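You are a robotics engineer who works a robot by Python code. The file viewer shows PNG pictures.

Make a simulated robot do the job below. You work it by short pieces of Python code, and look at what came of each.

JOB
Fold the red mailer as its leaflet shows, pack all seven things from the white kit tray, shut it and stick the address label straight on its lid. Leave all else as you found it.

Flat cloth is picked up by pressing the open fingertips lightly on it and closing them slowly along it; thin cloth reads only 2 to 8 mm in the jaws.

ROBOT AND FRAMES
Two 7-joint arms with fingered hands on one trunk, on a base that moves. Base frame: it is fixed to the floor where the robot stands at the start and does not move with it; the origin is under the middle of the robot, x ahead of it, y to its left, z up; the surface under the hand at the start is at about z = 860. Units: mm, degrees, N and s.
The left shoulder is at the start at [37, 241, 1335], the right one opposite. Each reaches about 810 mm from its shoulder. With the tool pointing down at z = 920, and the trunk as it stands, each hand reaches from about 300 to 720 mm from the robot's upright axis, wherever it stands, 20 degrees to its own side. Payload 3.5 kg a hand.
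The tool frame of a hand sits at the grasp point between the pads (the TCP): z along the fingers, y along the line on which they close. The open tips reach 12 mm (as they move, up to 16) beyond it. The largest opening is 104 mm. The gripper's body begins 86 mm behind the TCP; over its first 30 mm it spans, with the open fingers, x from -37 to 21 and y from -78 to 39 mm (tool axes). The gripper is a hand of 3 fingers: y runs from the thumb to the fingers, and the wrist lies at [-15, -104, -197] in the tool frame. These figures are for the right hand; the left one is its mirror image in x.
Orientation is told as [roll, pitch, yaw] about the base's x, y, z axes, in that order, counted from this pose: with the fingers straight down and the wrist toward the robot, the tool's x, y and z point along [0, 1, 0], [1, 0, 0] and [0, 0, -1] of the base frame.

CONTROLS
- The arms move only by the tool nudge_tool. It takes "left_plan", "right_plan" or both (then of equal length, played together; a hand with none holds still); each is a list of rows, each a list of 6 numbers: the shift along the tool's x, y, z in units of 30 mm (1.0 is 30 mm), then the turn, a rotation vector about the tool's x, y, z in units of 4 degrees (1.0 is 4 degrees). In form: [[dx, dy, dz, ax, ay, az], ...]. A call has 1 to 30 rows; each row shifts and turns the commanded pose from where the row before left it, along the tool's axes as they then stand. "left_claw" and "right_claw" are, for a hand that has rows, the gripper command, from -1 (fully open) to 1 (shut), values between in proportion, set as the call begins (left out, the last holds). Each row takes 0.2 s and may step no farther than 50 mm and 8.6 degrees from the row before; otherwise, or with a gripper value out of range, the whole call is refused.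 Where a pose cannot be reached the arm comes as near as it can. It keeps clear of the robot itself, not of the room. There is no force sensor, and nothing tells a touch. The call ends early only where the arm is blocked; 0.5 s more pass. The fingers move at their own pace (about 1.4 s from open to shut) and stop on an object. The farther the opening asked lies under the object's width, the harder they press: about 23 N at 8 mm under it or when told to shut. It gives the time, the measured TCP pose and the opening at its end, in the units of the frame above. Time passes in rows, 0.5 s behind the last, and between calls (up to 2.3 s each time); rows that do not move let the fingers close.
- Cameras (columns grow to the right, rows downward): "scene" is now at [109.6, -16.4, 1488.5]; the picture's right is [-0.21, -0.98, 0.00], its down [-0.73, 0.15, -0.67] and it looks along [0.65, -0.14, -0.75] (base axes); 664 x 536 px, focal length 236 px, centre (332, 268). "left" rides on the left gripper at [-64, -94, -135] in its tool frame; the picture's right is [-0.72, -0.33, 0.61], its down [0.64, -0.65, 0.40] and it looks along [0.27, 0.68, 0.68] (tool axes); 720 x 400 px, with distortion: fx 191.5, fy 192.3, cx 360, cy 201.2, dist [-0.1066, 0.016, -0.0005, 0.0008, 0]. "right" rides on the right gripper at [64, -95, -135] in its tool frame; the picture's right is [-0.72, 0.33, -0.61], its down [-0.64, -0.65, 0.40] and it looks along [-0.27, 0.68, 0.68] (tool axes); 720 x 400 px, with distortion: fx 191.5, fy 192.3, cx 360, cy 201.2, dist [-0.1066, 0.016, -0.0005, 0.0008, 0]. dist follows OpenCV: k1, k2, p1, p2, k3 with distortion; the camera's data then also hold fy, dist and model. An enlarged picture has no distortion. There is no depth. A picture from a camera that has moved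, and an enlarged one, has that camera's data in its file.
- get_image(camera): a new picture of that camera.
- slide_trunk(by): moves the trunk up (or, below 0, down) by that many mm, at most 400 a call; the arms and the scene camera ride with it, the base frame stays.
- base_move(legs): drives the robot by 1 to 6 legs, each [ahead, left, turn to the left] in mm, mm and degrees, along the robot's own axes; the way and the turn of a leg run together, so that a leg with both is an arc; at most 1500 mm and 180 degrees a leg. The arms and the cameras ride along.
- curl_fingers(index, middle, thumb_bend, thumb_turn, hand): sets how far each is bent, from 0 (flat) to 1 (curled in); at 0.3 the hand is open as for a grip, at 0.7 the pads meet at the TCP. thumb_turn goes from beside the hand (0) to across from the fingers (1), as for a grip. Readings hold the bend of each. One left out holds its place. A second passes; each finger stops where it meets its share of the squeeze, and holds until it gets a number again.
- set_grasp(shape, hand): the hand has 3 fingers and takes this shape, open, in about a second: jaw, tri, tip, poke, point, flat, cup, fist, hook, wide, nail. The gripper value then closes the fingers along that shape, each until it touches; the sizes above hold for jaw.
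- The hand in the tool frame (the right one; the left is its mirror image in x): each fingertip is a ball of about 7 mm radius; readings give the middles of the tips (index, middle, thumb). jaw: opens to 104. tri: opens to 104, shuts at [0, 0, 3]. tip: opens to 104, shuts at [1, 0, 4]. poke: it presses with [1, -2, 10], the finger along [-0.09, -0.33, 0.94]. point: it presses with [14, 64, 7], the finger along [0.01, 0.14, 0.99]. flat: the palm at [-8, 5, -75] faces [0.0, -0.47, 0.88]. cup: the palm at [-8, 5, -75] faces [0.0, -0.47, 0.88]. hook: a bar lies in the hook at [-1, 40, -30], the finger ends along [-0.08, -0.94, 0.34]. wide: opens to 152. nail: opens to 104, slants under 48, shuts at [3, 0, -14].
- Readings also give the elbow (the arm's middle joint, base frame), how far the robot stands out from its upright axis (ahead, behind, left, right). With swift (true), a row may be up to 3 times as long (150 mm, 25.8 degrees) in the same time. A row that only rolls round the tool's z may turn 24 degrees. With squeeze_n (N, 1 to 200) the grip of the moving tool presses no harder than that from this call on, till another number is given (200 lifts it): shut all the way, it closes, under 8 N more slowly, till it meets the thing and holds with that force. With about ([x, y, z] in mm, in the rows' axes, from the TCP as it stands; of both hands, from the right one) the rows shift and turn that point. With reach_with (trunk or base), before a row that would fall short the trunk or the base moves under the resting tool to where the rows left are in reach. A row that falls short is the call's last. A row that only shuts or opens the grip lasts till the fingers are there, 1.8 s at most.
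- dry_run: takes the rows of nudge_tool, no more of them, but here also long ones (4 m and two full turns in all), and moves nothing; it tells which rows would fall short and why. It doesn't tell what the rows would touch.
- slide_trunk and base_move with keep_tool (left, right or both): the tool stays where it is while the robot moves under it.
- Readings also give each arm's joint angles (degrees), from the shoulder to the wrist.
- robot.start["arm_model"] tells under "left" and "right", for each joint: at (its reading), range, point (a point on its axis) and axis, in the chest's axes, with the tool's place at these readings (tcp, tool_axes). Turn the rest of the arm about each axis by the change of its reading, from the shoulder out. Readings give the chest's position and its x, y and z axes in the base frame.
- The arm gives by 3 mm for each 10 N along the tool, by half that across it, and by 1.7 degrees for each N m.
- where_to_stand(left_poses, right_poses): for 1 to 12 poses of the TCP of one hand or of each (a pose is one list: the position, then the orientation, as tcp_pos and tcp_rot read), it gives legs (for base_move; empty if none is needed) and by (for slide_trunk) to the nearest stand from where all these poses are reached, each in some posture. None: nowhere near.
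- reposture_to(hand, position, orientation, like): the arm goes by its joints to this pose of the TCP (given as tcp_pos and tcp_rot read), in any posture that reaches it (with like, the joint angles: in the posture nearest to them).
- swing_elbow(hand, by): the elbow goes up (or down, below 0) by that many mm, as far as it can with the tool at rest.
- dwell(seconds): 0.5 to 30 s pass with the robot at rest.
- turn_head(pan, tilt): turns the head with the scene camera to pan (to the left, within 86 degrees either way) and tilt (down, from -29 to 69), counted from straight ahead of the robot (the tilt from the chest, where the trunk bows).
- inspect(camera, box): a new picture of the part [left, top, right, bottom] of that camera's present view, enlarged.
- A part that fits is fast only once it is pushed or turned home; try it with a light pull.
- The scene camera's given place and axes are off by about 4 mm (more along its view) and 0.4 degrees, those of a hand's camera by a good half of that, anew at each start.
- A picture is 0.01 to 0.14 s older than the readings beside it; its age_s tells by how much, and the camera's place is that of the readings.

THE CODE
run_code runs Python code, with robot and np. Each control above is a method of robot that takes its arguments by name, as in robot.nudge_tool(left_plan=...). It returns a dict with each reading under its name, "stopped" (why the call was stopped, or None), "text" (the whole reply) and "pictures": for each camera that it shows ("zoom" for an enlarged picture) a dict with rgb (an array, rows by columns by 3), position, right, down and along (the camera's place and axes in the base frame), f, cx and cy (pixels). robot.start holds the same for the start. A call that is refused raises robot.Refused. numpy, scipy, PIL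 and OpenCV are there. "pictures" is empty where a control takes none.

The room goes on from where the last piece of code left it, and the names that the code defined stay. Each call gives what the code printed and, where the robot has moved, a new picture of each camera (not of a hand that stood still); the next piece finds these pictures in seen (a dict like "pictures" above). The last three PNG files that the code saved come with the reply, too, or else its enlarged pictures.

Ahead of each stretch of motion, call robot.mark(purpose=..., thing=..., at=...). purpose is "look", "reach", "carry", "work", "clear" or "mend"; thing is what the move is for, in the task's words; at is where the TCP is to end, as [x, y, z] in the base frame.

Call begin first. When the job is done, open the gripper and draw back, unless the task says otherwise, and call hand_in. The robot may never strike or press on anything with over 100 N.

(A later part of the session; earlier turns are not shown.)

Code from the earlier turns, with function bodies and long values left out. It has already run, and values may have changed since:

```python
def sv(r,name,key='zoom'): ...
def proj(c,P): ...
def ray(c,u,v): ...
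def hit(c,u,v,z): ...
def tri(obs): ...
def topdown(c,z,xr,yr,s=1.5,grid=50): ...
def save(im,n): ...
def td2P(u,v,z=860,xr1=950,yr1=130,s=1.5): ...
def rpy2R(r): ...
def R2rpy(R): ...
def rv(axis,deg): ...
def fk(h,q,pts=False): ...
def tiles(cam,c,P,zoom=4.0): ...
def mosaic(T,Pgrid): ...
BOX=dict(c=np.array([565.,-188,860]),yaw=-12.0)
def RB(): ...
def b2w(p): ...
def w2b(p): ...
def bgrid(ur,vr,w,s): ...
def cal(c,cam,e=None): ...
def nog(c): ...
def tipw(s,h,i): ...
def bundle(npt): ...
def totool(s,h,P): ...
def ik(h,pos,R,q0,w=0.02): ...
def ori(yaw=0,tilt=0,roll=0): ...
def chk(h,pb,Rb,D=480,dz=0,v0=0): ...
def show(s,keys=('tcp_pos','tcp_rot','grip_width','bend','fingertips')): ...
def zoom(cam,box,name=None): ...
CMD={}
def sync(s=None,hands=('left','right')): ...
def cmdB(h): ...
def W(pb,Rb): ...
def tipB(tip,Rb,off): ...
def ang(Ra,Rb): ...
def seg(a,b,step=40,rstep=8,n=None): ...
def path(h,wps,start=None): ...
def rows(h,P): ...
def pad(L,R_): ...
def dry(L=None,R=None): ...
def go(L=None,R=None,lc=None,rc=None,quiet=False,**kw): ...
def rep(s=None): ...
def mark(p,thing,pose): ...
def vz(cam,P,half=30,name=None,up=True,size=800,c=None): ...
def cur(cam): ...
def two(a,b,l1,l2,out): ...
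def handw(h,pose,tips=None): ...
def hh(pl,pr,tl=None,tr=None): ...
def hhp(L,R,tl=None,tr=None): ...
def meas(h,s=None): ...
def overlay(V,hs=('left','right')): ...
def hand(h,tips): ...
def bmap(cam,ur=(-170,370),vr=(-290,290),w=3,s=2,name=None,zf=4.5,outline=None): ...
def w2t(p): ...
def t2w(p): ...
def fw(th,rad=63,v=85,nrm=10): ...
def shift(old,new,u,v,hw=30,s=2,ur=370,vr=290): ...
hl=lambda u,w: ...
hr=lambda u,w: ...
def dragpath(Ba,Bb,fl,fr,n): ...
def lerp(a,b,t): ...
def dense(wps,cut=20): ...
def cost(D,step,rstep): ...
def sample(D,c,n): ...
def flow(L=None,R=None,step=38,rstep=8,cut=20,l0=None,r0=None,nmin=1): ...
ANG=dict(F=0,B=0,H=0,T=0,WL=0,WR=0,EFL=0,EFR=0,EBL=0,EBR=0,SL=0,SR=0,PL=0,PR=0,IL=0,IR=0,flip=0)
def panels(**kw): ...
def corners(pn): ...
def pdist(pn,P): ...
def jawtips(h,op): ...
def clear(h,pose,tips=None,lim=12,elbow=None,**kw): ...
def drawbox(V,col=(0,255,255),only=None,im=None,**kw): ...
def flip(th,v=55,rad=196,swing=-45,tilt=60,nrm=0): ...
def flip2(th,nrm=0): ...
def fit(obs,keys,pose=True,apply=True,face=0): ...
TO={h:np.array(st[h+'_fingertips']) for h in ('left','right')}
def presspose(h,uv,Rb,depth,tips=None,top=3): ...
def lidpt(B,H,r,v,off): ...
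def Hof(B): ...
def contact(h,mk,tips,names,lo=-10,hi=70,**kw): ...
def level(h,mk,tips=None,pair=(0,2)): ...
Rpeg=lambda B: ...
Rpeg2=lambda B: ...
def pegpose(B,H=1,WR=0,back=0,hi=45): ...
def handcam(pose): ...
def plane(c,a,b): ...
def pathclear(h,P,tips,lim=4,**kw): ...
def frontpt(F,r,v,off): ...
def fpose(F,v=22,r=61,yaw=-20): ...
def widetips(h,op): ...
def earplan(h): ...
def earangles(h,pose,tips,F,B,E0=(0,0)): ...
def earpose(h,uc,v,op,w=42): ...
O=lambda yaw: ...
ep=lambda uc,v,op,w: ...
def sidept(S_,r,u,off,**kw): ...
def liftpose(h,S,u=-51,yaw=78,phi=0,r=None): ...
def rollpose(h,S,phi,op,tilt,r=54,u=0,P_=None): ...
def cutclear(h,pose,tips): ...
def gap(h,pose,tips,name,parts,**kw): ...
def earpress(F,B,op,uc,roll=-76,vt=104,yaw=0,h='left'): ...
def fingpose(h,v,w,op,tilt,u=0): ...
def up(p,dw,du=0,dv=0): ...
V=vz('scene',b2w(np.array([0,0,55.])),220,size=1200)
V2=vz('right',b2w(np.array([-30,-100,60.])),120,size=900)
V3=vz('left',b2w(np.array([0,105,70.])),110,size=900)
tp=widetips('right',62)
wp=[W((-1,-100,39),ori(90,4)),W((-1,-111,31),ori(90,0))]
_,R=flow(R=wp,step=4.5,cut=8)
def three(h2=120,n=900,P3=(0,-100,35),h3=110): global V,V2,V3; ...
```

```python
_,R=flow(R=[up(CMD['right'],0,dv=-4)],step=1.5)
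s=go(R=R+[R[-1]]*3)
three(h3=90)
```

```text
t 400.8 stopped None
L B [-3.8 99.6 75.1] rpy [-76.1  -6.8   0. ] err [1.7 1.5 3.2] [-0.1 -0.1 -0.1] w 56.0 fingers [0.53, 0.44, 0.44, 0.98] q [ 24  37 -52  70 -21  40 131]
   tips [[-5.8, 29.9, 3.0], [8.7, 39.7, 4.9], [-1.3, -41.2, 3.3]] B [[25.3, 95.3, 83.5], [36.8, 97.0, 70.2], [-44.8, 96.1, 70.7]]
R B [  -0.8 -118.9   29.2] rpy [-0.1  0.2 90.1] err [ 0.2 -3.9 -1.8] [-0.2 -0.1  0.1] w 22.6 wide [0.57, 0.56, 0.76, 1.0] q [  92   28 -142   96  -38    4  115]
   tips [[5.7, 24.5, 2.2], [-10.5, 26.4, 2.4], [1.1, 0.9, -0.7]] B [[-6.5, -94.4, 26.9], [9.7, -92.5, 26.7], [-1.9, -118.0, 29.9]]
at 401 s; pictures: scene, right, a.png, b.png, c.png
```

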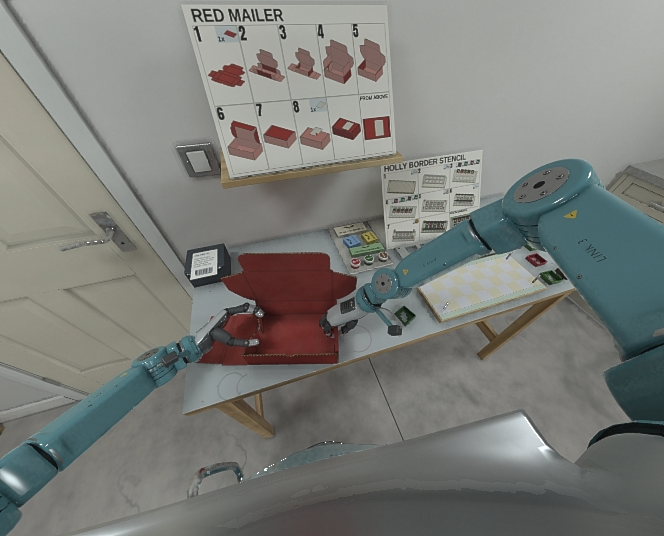

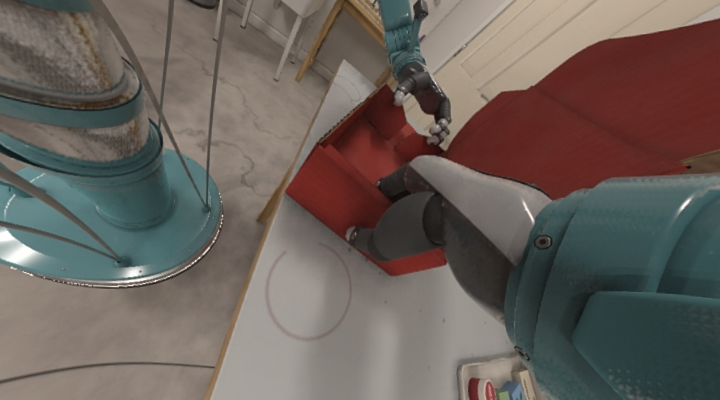

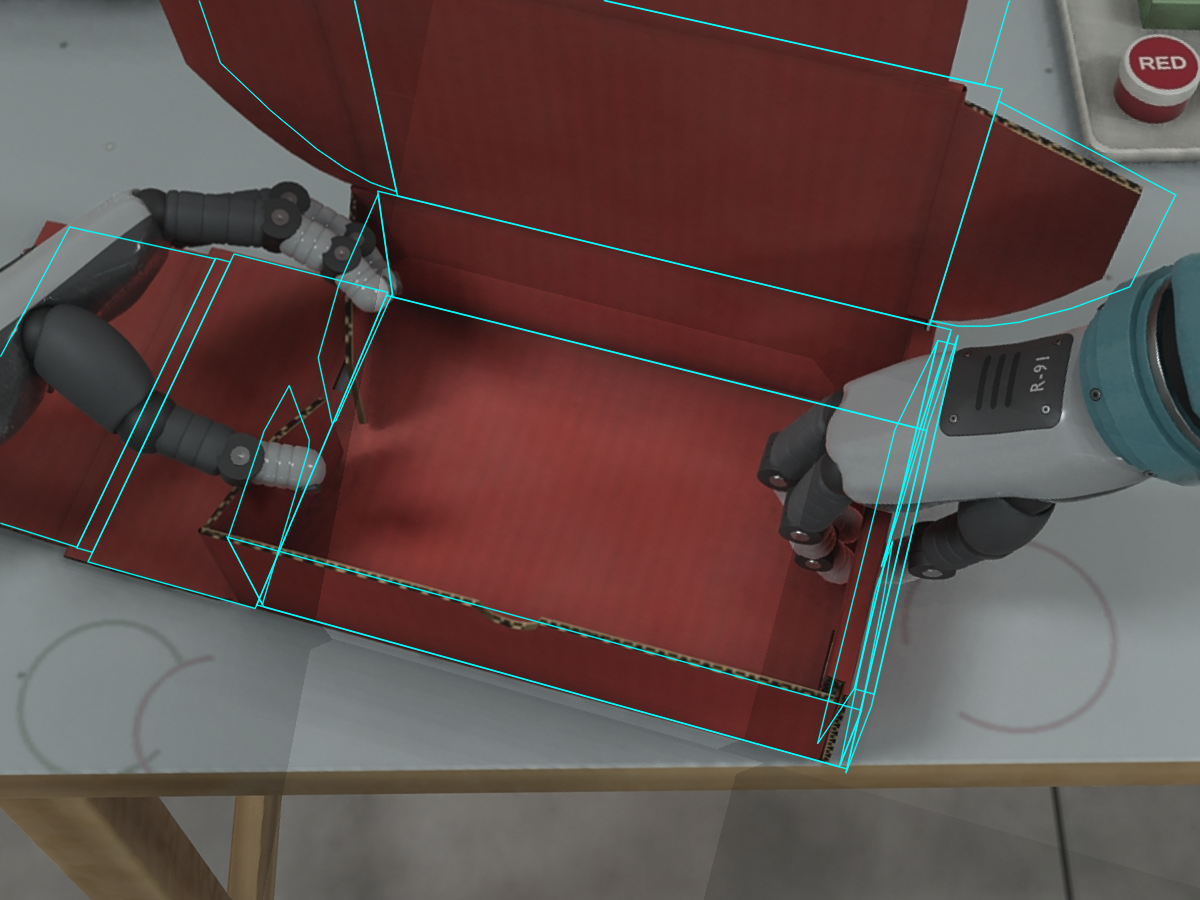

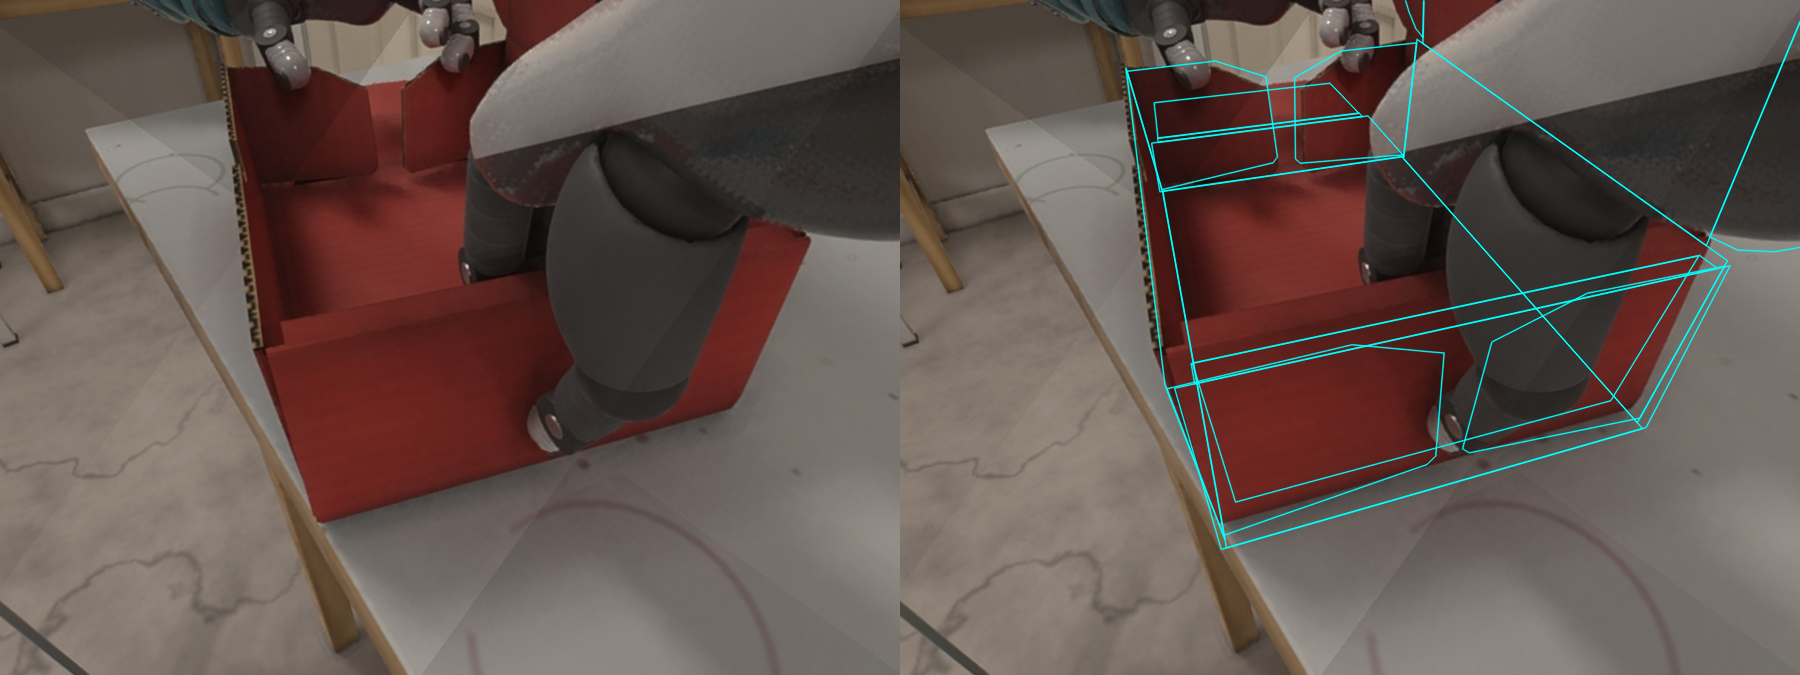

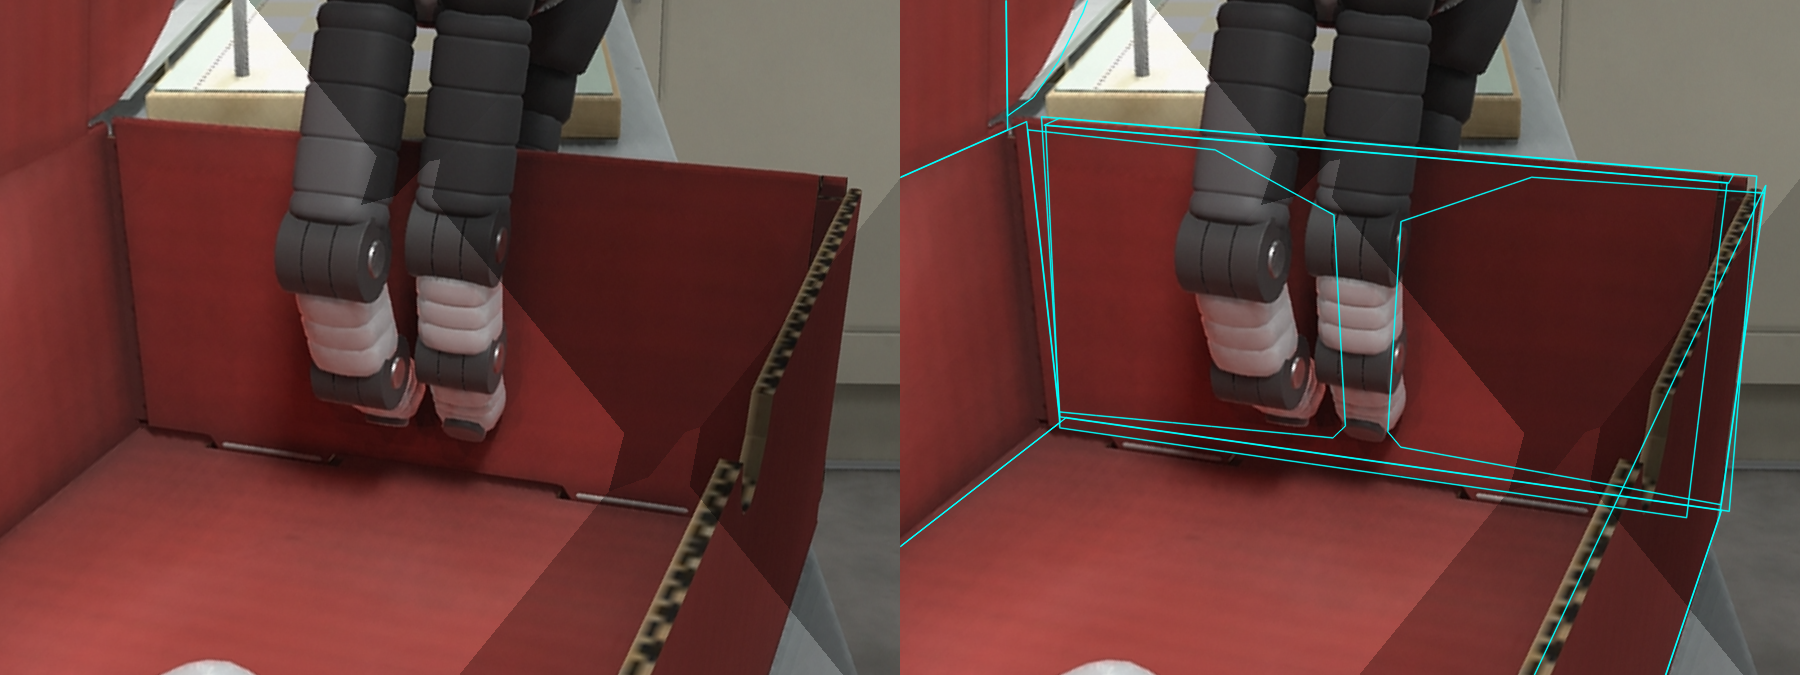

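```python
obs=[(V,'front',(68.7,112.7),(202,531)),(V,'back',(69,112.7),(352,187)),(V,'outerL',(69.5,-75.3),(66,556)),(V,'outerL',(69.5,75.3),(213,249)),(V,'innerL',(66.5,68.5),(48,222)),(V,'wingR',(59.5,117.5),(1141,190)),(V,'wingR',(0,138),(966,102)),
(V2,'outerR',(69.5,-75.3,-1.5),(267,351)),(V2,'outerR',(0,-75.3,-1.5),(320,521)),(V2,'outerR',(0,75.3,-1.5),(732,408)),(V2,'outerR',(69.5,75.3,-1.5),(810,238)),(V2,'front',(68.7,-112.7),(257,349)),(V2,'front',(68.7,112.7),(226,66)),(V2,'spineR',(6.7,-71,-1.5),(281,321)),(V2,'earFL',(69.5,52),(369,86)),(V2,'earBL',(69.5,52),(403,89)),(V,'earFL',(69.5,52),(322,398)),(V,'earBL',(69.5,6),(362,420))]
fit(obs,['SR','PR','F','B','EFL','EBL'])
ANG['IR']=180-ANG['PR']
Va=vz('left',b2w(np.array([-40,-107,4.])),26,size=900); Vb=vz('left',b2w(np.array([40,-107,4.])),26,size=900)
Vc=vz('scene',b2w(np.array([-40,-107,4.])),40,size=900); Vd=vz('left',b2w(np.array([-68,-110,66.])),26,size=900)
save(np.vstack([np.hstack([Va['rgb'],Vb['rgb']]),np.hstack([Vc['rgb'],Vd['rgb']])]),'a.png')
save(np.vstack([np.hstack([drawbox(Va),drawbox(Vb)]),np.hstack([drawbox(Vc),drawbox(Vd)])]),'b.png')
```

```text
shift [0.4 9.7 0.1] {'SR': 92.3, 'PR': 70.9, 'F': 86.8, 'B': 87.9, 'EFL': 104.7, 'EBL': 107.7} res [0.6 0.2 0.6 0.5 0.3 1.  0.7 1.4 1.2 0.6 2.5 1.9 2.  0.9 0.9 1.6 0.1 1.6]
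at 401 s; pictures: a.png, b.png
```

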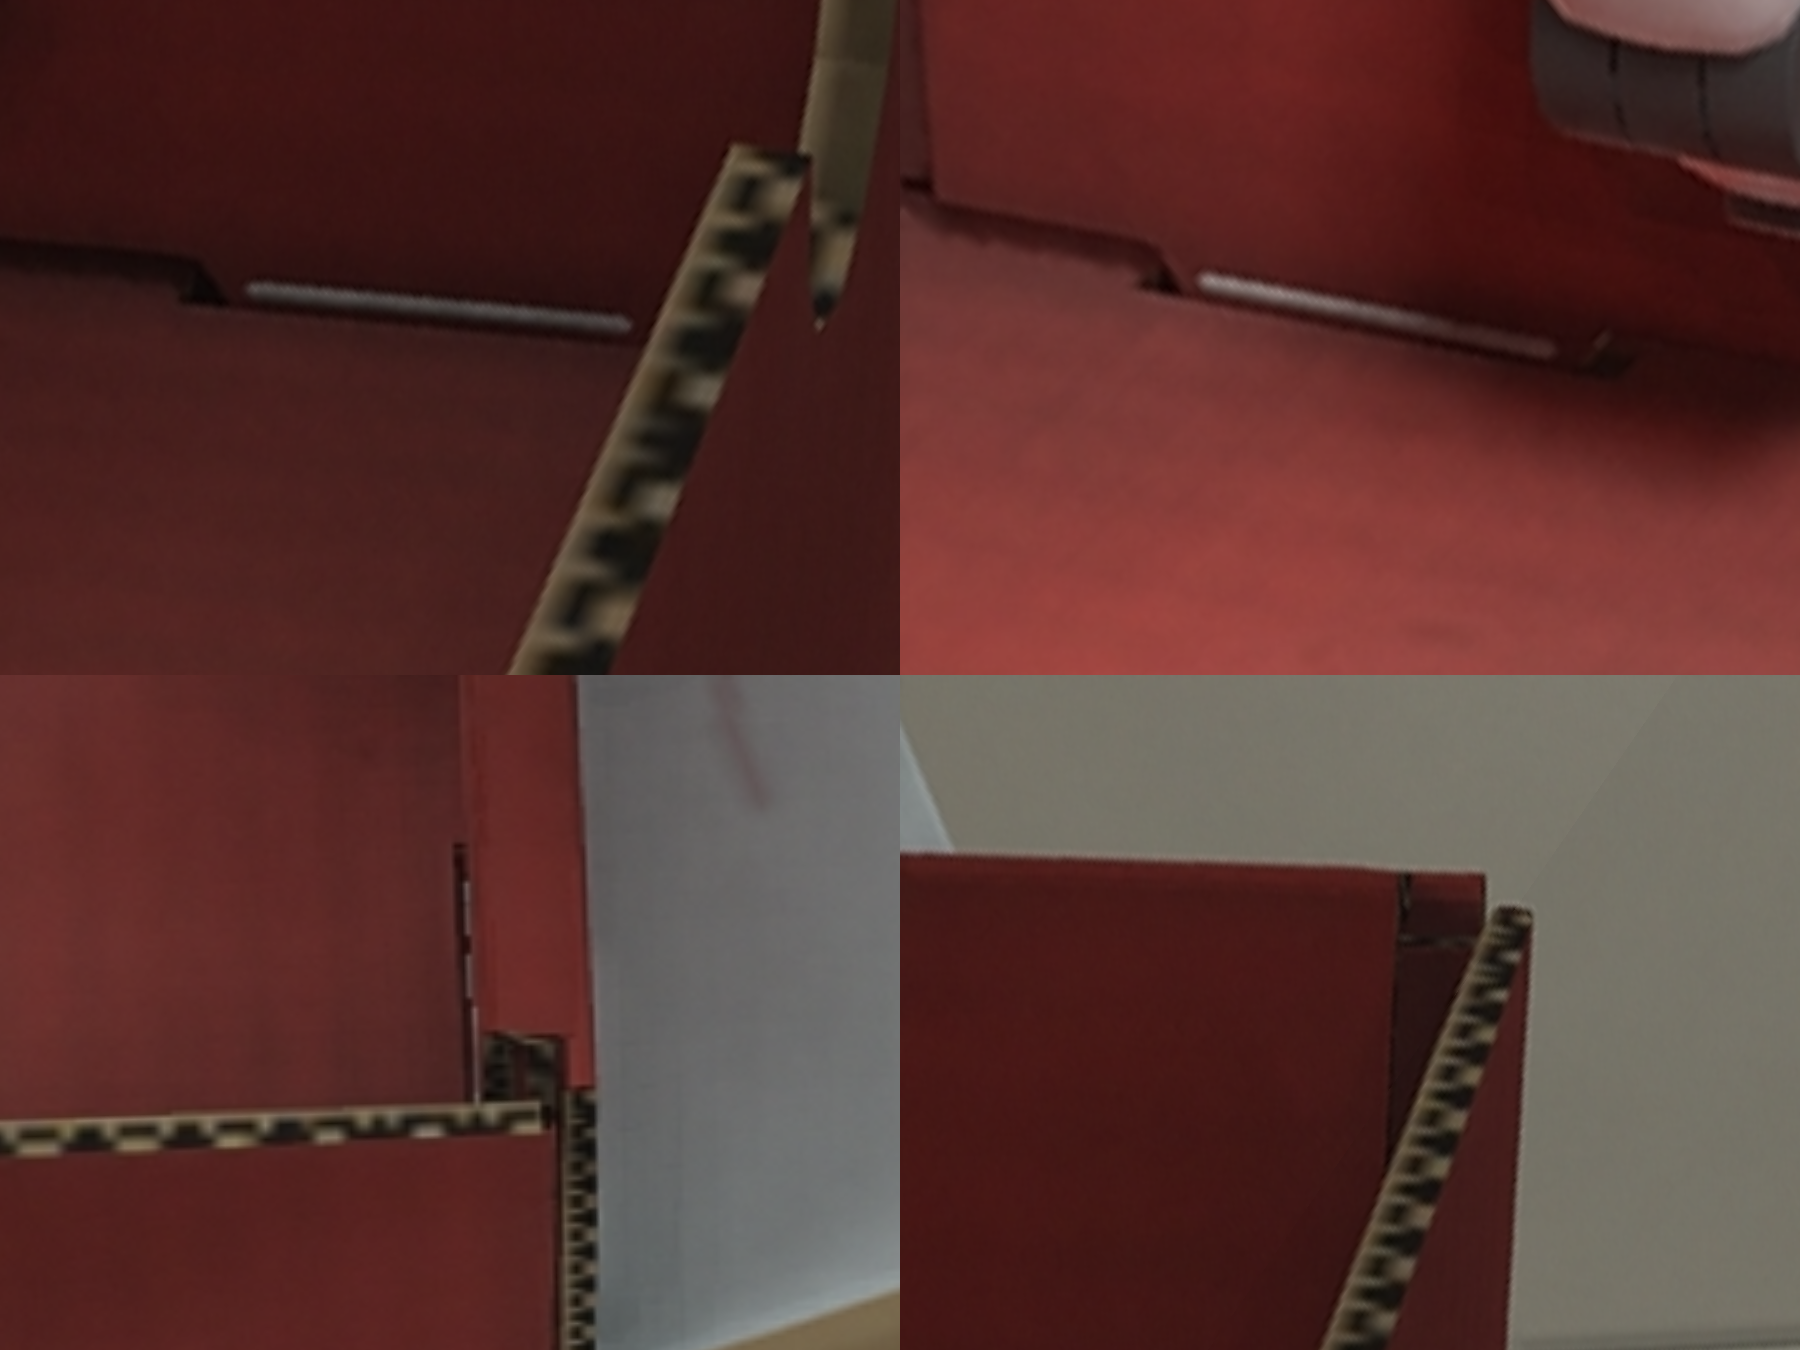

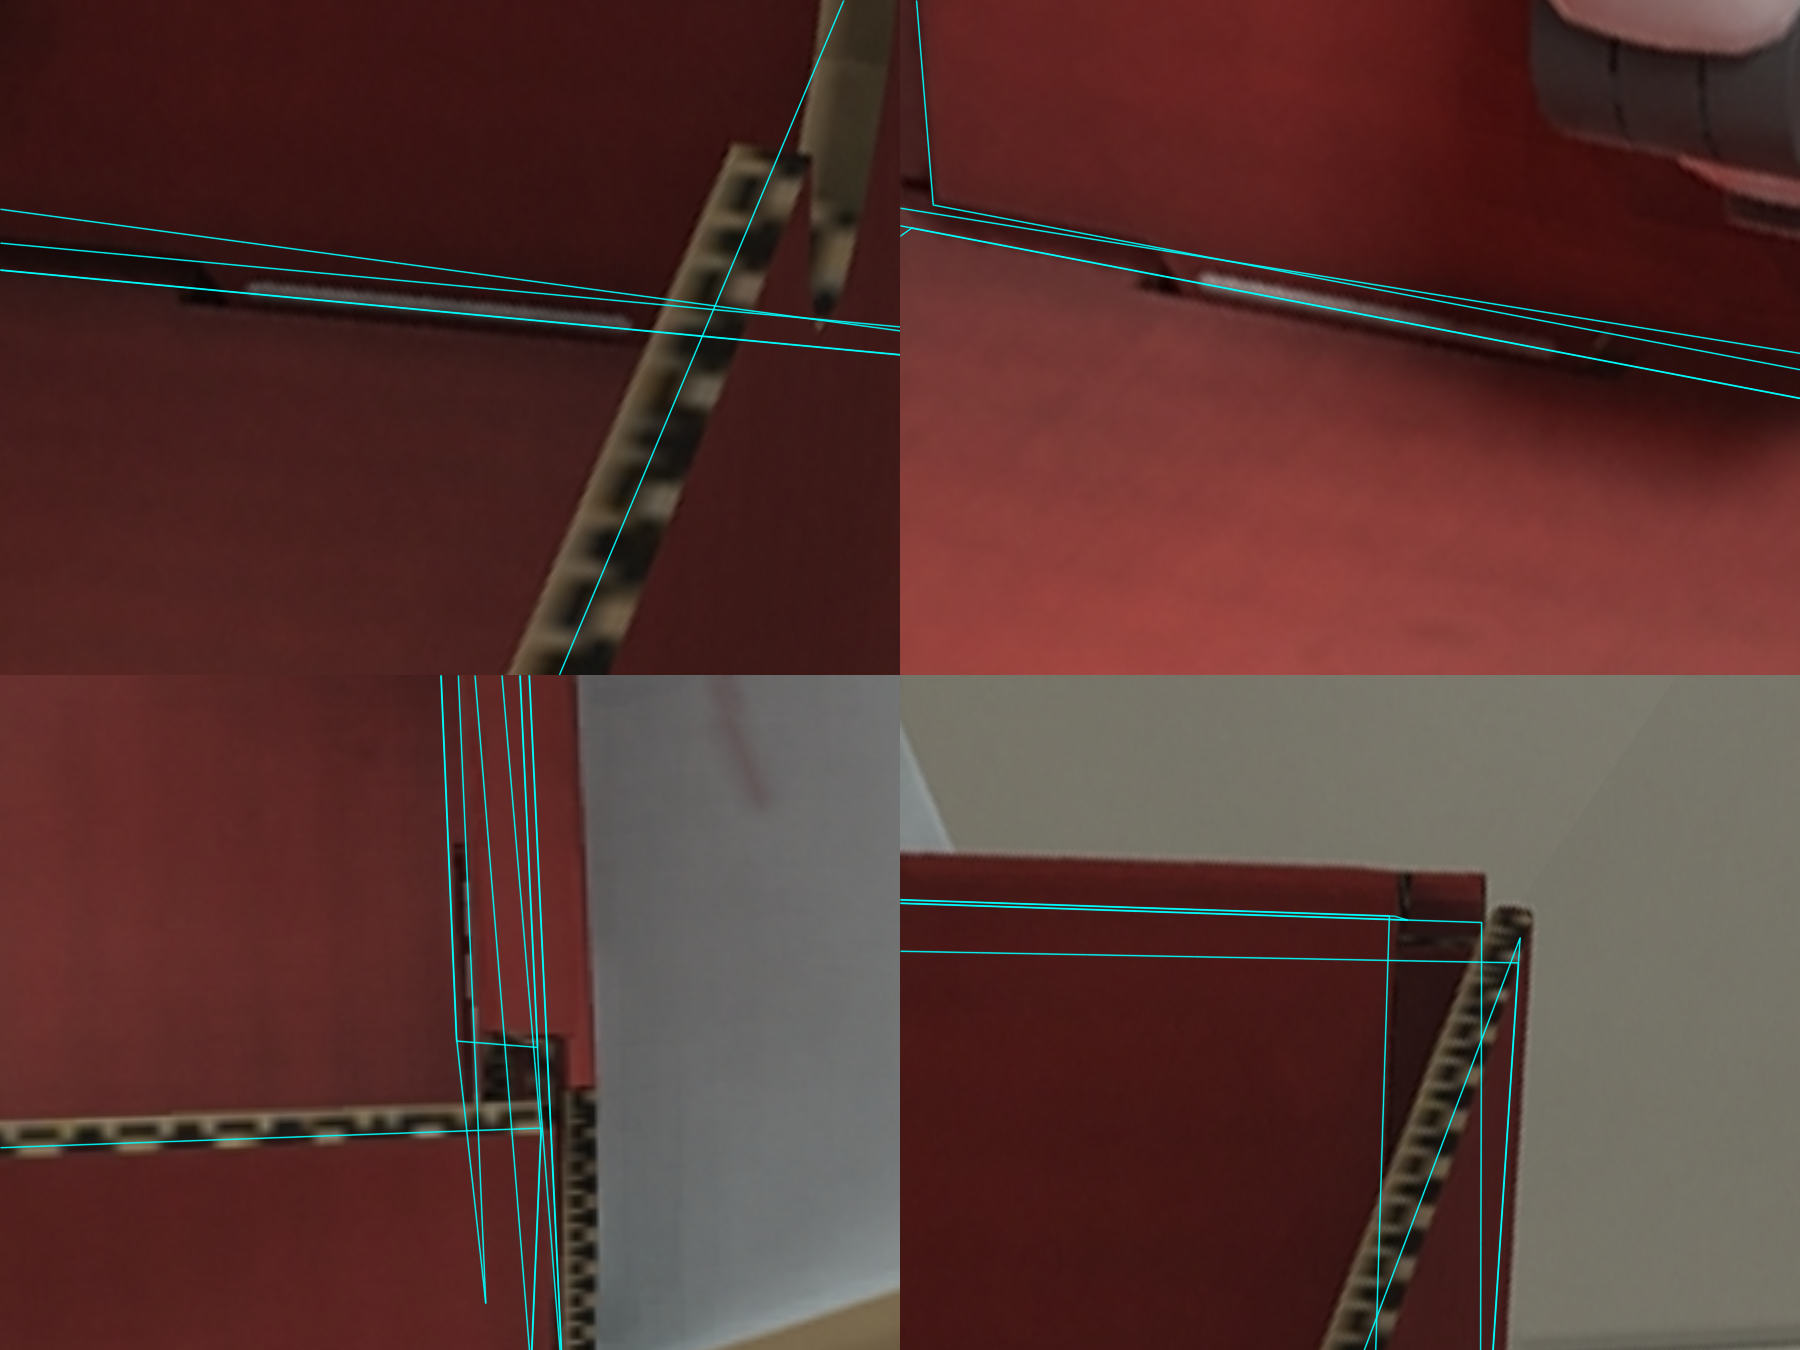

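```python
ANG.update(SR=90,PR=90,IR=90,EFR=90,EBR=90,EFL=93,EBL=93,F=86,B=86.5)
B0=dict(BOX); print('table frame',w2t(BOX['c']),BOX['yaw'])
mR=meas('right'); pin=(w2b(mR[0]),RB().T@mR[1]); print(pin[0])
def boxat(x,y,th): 
    p=t2w(np.array([x,y,0.])); return dict(c=np.array([p[0],p[1],860.]),yaw=-6.15+th)
tc=w2t(BOX['c'])
B1=boxat(74,tc[1]+4,10)
Lup=[up(CMD['left'],22,dv=14),up(CMD['left'],48,dv=70,du=-25)]
BOX.update(B1)
Rt=W(pin[0]+[0,0,-2.5],pin[1])
pl,_=liftpose('left',0); print('lift0',w2b(pl[0]),w2b(pl[0]+pl[1]@TO['left'][2]),w2t(pl[0]+pl[1]@TO['left'][2]),clear('left',pl,TO['left'],lim=15))
pre=up(pl,-6,dv=42,du=-14); print(clear('left',pre,TO['left'],lim=25))
mid=(up(pl,50,dv=34,du=-10)[0],lerp(Lup[1],pre,.8)[1])
Lw=[Lup[0],(Lup[1][0],lerp(Lup[1],pre,.25)[1]),mid,pre]
L,_=flow(L=Lw,step=34,cut=30)
BOX.update(B0)
_,R=flow(R=[Rt],step=10,rstep=3)
R=[CMD['right']]*4+R
print(len(L),len(R))
L,R=pad(L,R)
for i,(a,b) in enumerate(zip(L,R)):
    f=np.clip((i-3)/(len(flow(R=[Rt],step=10,rstep=3)[1])),0,1)
    BOX.update(c=B0['c']*(1-f)+B1['c']*f,yaw=B0['yaw']*(1-f)+B1['yaw']*f)
    print(i,w2b(a[0]).round(0),clear('left',a,TO['left'],lim=15))
BOX.update(B0)
dry(L=L,R=R)
```

```text
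table frame [107.9   9.1   0. ] -23.134720461488506
[  -1.4 -128.6   29.2]
lift0 [-47.2 221.8  29.6] [-51.  241.7 -25.5] [-18.2 242.3 -25.5] {'innerL:thumb': 0.1, 'innerL:thumbtip': 1.8}
{}
11 14
0 [ -9. 109.  96.] {'front:thumbtip': 9.6, 'earFL:thumbtip': 8.4}
1 [-19. 132. 108.] {}
2 [-32. 151. 115.] {}
3 [-54. 163. 114.] {}
4 [-72. 174. 107.] {}
5 [-89. 187. 100.] {}
6 [-106.  202.   93.] {}
7 [-121.  219.   86.] {}
8 [-127.  235.   73.] {}
9 [-120.  246.   51.] {}
10 [-108.  254.   24.] {}
11 [-92. 258.  24.] {}
12 [-77. 261.  24.] {}
13 [-61. 264.  24.] {}
every row is in reach
left fingertips at the last pose, as now bent (base frame): [[394.0, 97.0, 910.0], [411.0, 97.0, 919.0], [390.0, 124.0, 845.0]]
right fingertips at the last pose, as now bent (base frame): [[473.0, -254.0, 883.0], [490.0, -252.0, 884.0], [479.0, -273.0, 886.0]]
at 401 s; pictures: scene
```

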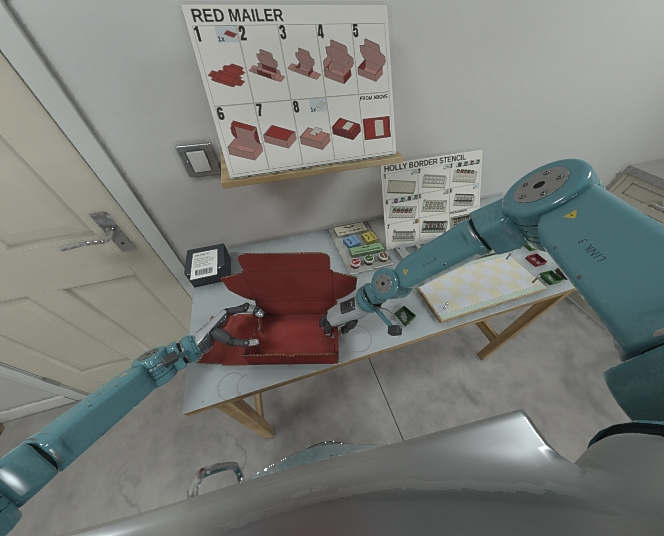

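```python
mark('clear','left ears of the mailer',L[2]); s=go(L=L[:3],quiet=True)
_,R=flow(R=[Rt],step=10,rstep=3); L2,R2=pad(L[3:],[CMD['right']]+R)
mark('carry','mailer, so that its left side panel overhangs the table edge',Rt)
s=go(L=L2,R=R2,lc=1-2*104/152,quiet=True)
BOX.update(B1); rep()
V=vz('scene',b2w(np.array([0,60,40.])),270,size=1300); save(drawbox(V),'a.png')
V3=vz('left',b2w(np.array([0,170,20.])),150,size=900); save(np.hstack([V3['rgb'],drawbox(V3)]),'c.png')
```

```text
t 404.8 stopped None
L B [-60.8 265.1  23.7] rpy [ -0.6 -68.  -77.4] err [0.3 1.3 0.1] [-0.   0.2  0.1] w 97.8 wide [0.31, 0.3, 0.34, 0.98] q [-10  34 -16  56 -22  91  39]
   tips [[-6.0, 57.0, 2.1], [11.6, 58.8, 4.5], [0.0, -60.2, 1.0]] B [[-61.6, 241.2, 75.8], [-43.8, 242.0, 76.5], [-65.6, 286.2, -32.5]]
R B [  -1.6 -130.3   28.5] rpy [ 0.1 -0.1 90. ] err [-0.2 -1.7  1.8] [ 0.3  0.2 -0.1] w 13.6 wide [0.58, 0.6, 0.7, 1.0] q [  80   28 -121   75  -42   39   89]
   tips [[6.4, 22.4, 3.4], [-11.5, 21.3, 0.5], [1.7, 4.6, 2.2]] B [[-7.9, -107.9, 25.2], [10.0, -109.0, 28.0], [-3.3, -125.7, 26.3]]
at 417 s; pictures: scene, right, left, a.png, c.png
```

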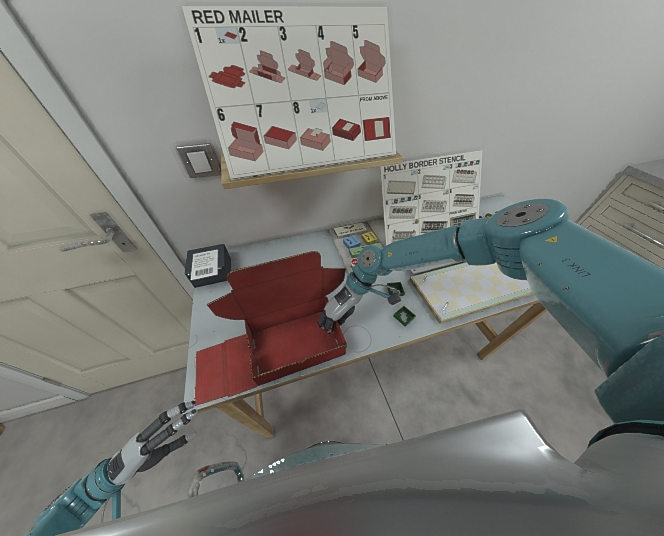

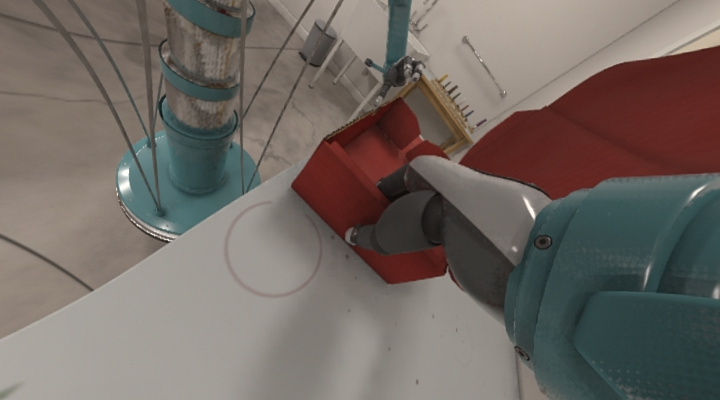

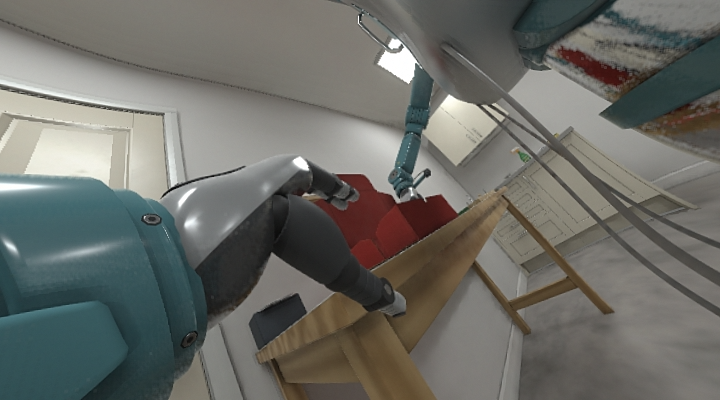

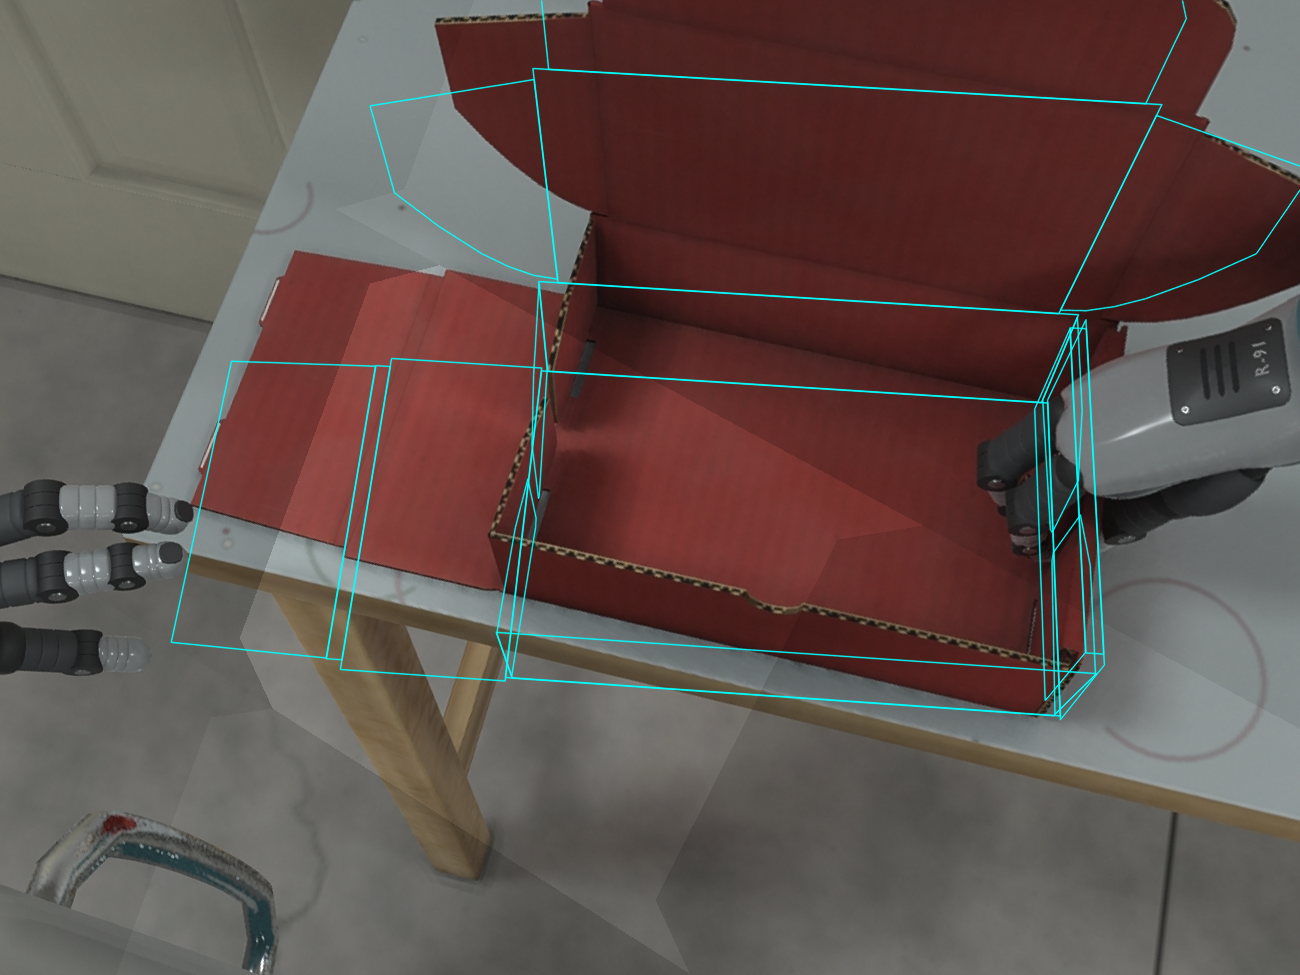

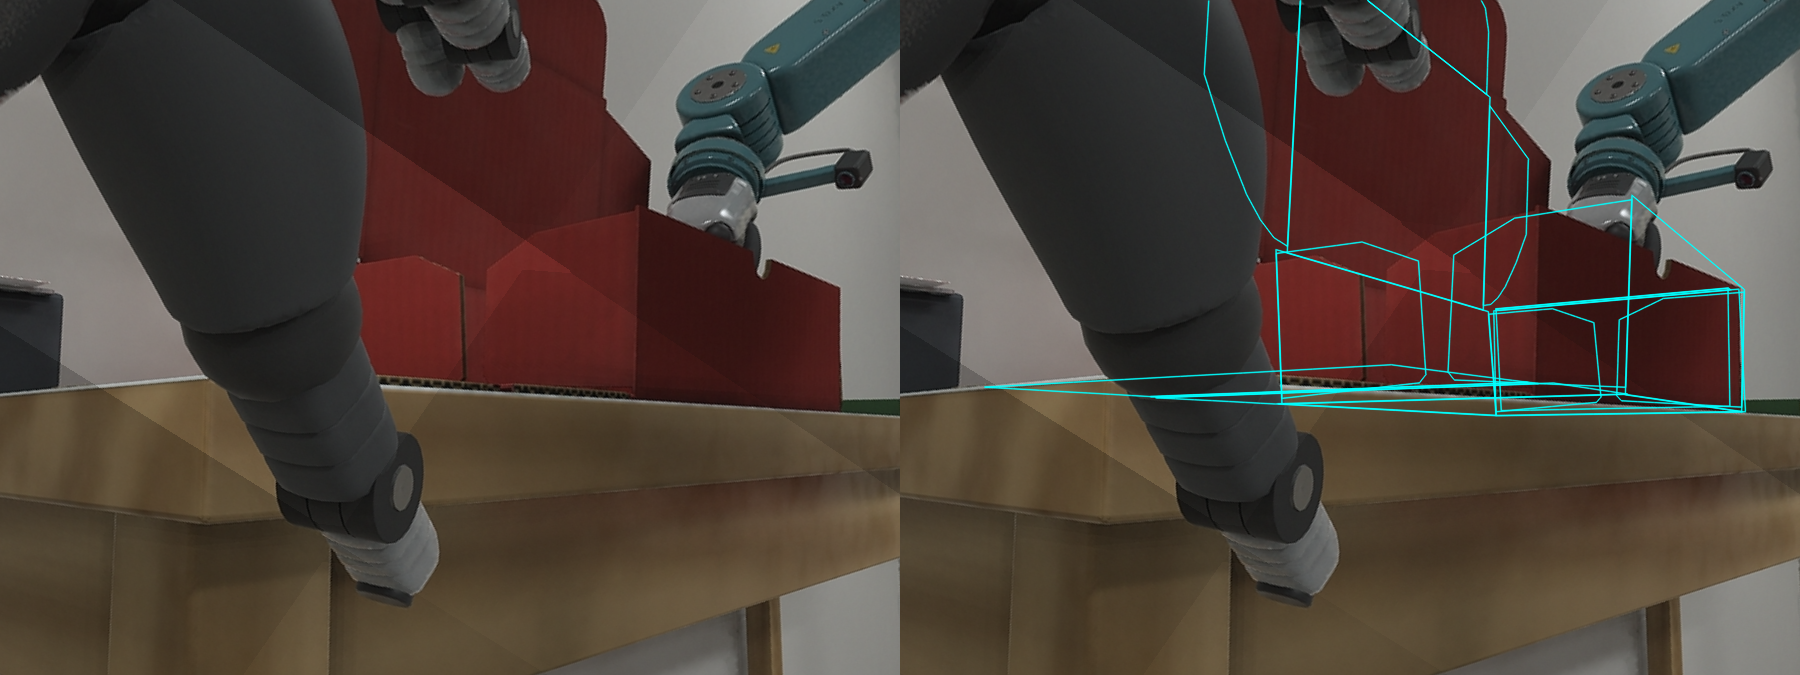

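```python
obs=[(V,'front',(68.7,112.7),(493,535)),(V,'back',(69,112.7),(594,215)),(V,'outerL',(69.5,-75.3),(345,556)),(V,'outerL',(69.5,75.3),(447,270)),(V,'innerL',(66.5,68.5),(295,251)),(V,'innerL',(66.5,-68.5),(192,503)),(V,'wingL',(59.5,117.5),(436,21)),(V,'outerR',(0,-75.3),(1040,714)),(V,'outerR',(69.5,75.3,-1.5),(1127,326)),
(V3,'front',(68.7,112.7),(638,207)),(V3,'front',(68.7,-112.7),(839,288)),(V3,'earBL',(69.5,52),(461,274)),(V3,'earFL',(69.5,52),(487,270)),(V,'earBL',(69.5,6),(556,421))]
fit(obs,['F','B','H','EFL','EBL']); print(w2t(BOX['c']),BOX['yaw']+6.15)
print('table left end',[w2t(hit(V,*p,860)).round(1) for p in ((128,530),(250,240),(352,2))],'front',[w2t(hit(V,*p,860)).round(1) for p in ((250,558),(1000,745))])
rep(); print(clear('right',meas('right'),lim=20))
Va=vz('scene',b2w(np.array([-20,-107,30.])),80,size=900); save(np.hstack([Va['rgb'],drawbox(Va)]),'a.png')
```

```text
shift [19.1 -5.1 -9.6] {'F': 85.7, 'B': 87.7, 'H': 7.5, 'EFL': 96.7, 'EBL': 91.4} res [1.2 1.1 0.9 0.7 0.9 1.6 0.1 1.  0.6 6.9 0.7 4.4 0.9 2. ]
[93.7 11.4  0. ] 0.41913145063389656
table left end [array([  6.1, 293.5,   0. ]), array([162.2, 294.8,   0. ]), array([314.4, 295.1,   0. ])] front [array([  6.6, 237. ,   0. ]), array([  3.4, -91.5,   0. ])]
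t 404.8 stopped None
L B [-123.8  253.2   23.7] rpy [ -0.6 -68.  -67.8] err [0.1 1.4 0.1] [-0.1  0.2  0.1] w 97.8 wide [0.31, 0.3, 0.34, 0.98] q [-10  34 -16  56 -22  91  39]
   tips [[-6.0, 57.0, 2.1], [11.6, 58.8, 4.5], [0.0, -60.2, 1.0]] B [[-120.6, 229.4, 75.8], [-103.2, 233.2, 76.5], [-132.0, 273.2, -32.5]]
R B [   0.5 -126.9   28.5] rpy [ 0.1 -0.1 99.5] err [ 0.1 -1.7  1.8] [ 0.3  0.2 -0.1] w 13.6 wide [0.58, 0.6, 0.7, 1.0] q [  80   28 -121   75  -42   39   89]
   tips [[6.4, 22.4, 3.4], [-11.5, 21.3, 0.5], [1.7, 4.6, 2.2]] B [[-9.6, -105.9, 25.2], [8.3, -104.0, 28.0], [-2.0, -122.7, 26.3]]
{'floor:indextip': 14.9, 'floor:middletip': 17.7, 'floor:thumbtip': 15.8, 'earFR:index': 9.4, 'earFR:indextip': -2.0, 'earFR:middle': 16.5, 'earFR:middletip': 8.7, 'earFR:thumb': 7.4, 'earFR:thumbtip': 0.7, 'earBR:index': 16.7, 'earBR:indextip': 8.3, 'earBR:middle': 13.0, 'earBR:middletip': -0.1, 'earBR:thumb': 7.1, 'earBR:thumbtip': 2.5, 'wingR:flange': 4.9, 'wingR:palm': 14.4, 'outerR:index': 8.7, 'outerR:indextip': 0.8, 'outerR:middle': 12.3, 'outerR:middletip': 2.7, 'outerR:thumb': 3.1, 'outerR:thumbtip': -2.9, 'spineR:index': 3.7, 'spineR:middle': 7.1, 'spineR:thumb': 9.8, 'spineR:thumbtip': 16.0, 'innerR:index': 3.2, 'innerR:indextip': -5.9, 'innerR:middle': 6.9, 'innerR:middletip': -4.0, 'innerR:thumb': 9.8, 'innerR:thumbtip': 3.8, 'table:thumbtip': 17.7}
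at 420 s; pictures: a.png
```

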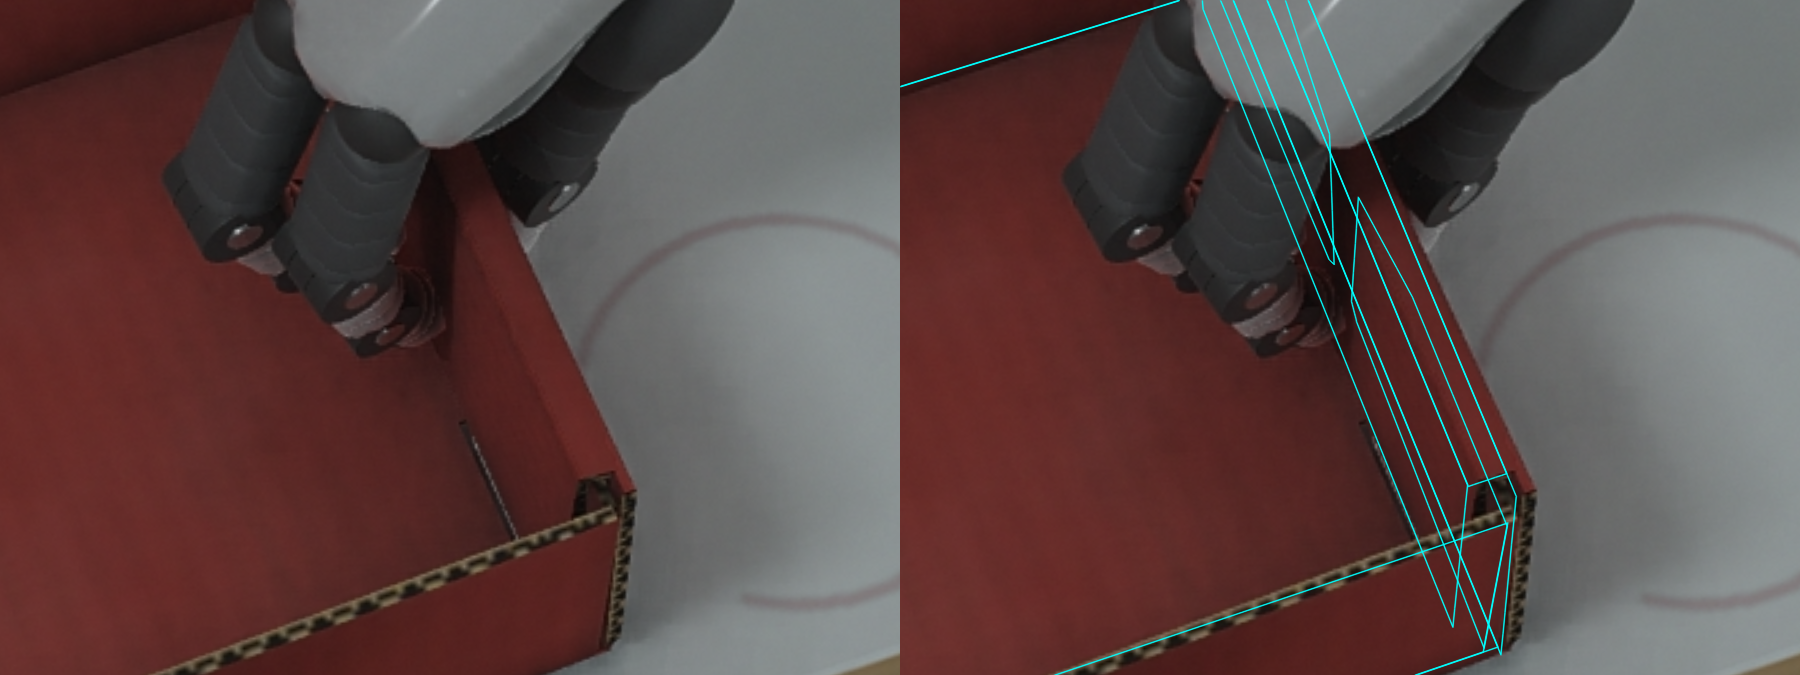

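```python
c0=b2w(np.array([0,-113,28.])); Q=rv([0,0,1],11)
Rt2=(c0+Q@(CMD['right'][0]-c0)+[0,0,1.0],Q@CMD['right'][1])
_,R=flow(R=[Rt2],step=10,rstep=2.8)
mark('carry','mailer, so that its left side panel overhangs the table edge',Rt2)
s=go(R=R,quiet=True)
cc=c0+Q@(BOX['c']-c0); BOX.update(c=np.array([cc[0],cc[1],860.]),yaw=BOX['yaw']+10.5); rep()
V=vz('scene',b2w(np.array([0,60,40.])),270,size=1300); save(drawbox(V),'a.png')
V3=vz('left',b2w(np.array([-20,170,20.])),150,size=900); save(np.hstack([V3['rgb'],drawbox(V3)]),'c.png')
```

```text
t 422.0 stopped None
L B [-54.  269.6  23.8] rpy [ -0.6 -68.  -78.2] err [0.4 1.3 0.2] [-0.   0.2  0.2] w 97.8 wide [0.31, 0.3, 0.34, 0.98] q [-10  35 -16  56 -22  91  39]
   tips [[-6.0, 57.0, 2.1], [11.6, 58.8, 4.5], [0.0, -60.2, 1.0]] B [[-55.2, 245.6, 75.9], [-37.3, 246.2, 76.6], [-58.5, 290.8, -32.4]]
R B [   1.6 -126.7   27.2] rpy [ -0.2   0.  100.1] err [ 0.1 -1.5 -0.5] [ 0.2 -0.1  0. ] w 10.3 wide [0.6, 0.59, 0.7, 1.0] q [  78   24 -119   68  -42   49   80]
   tips [[5.9, 20.8, 2.4], [-11.4, 21.5, 1.7], [-1.4, 2.9, 2.2]] B [[-7.8, -107.3, 24.8], [9.1, -103.5, 25.5], [2.5, -123.6, 25.0]]
at 434 s; pictures: scene, right, a.png, c.png
```

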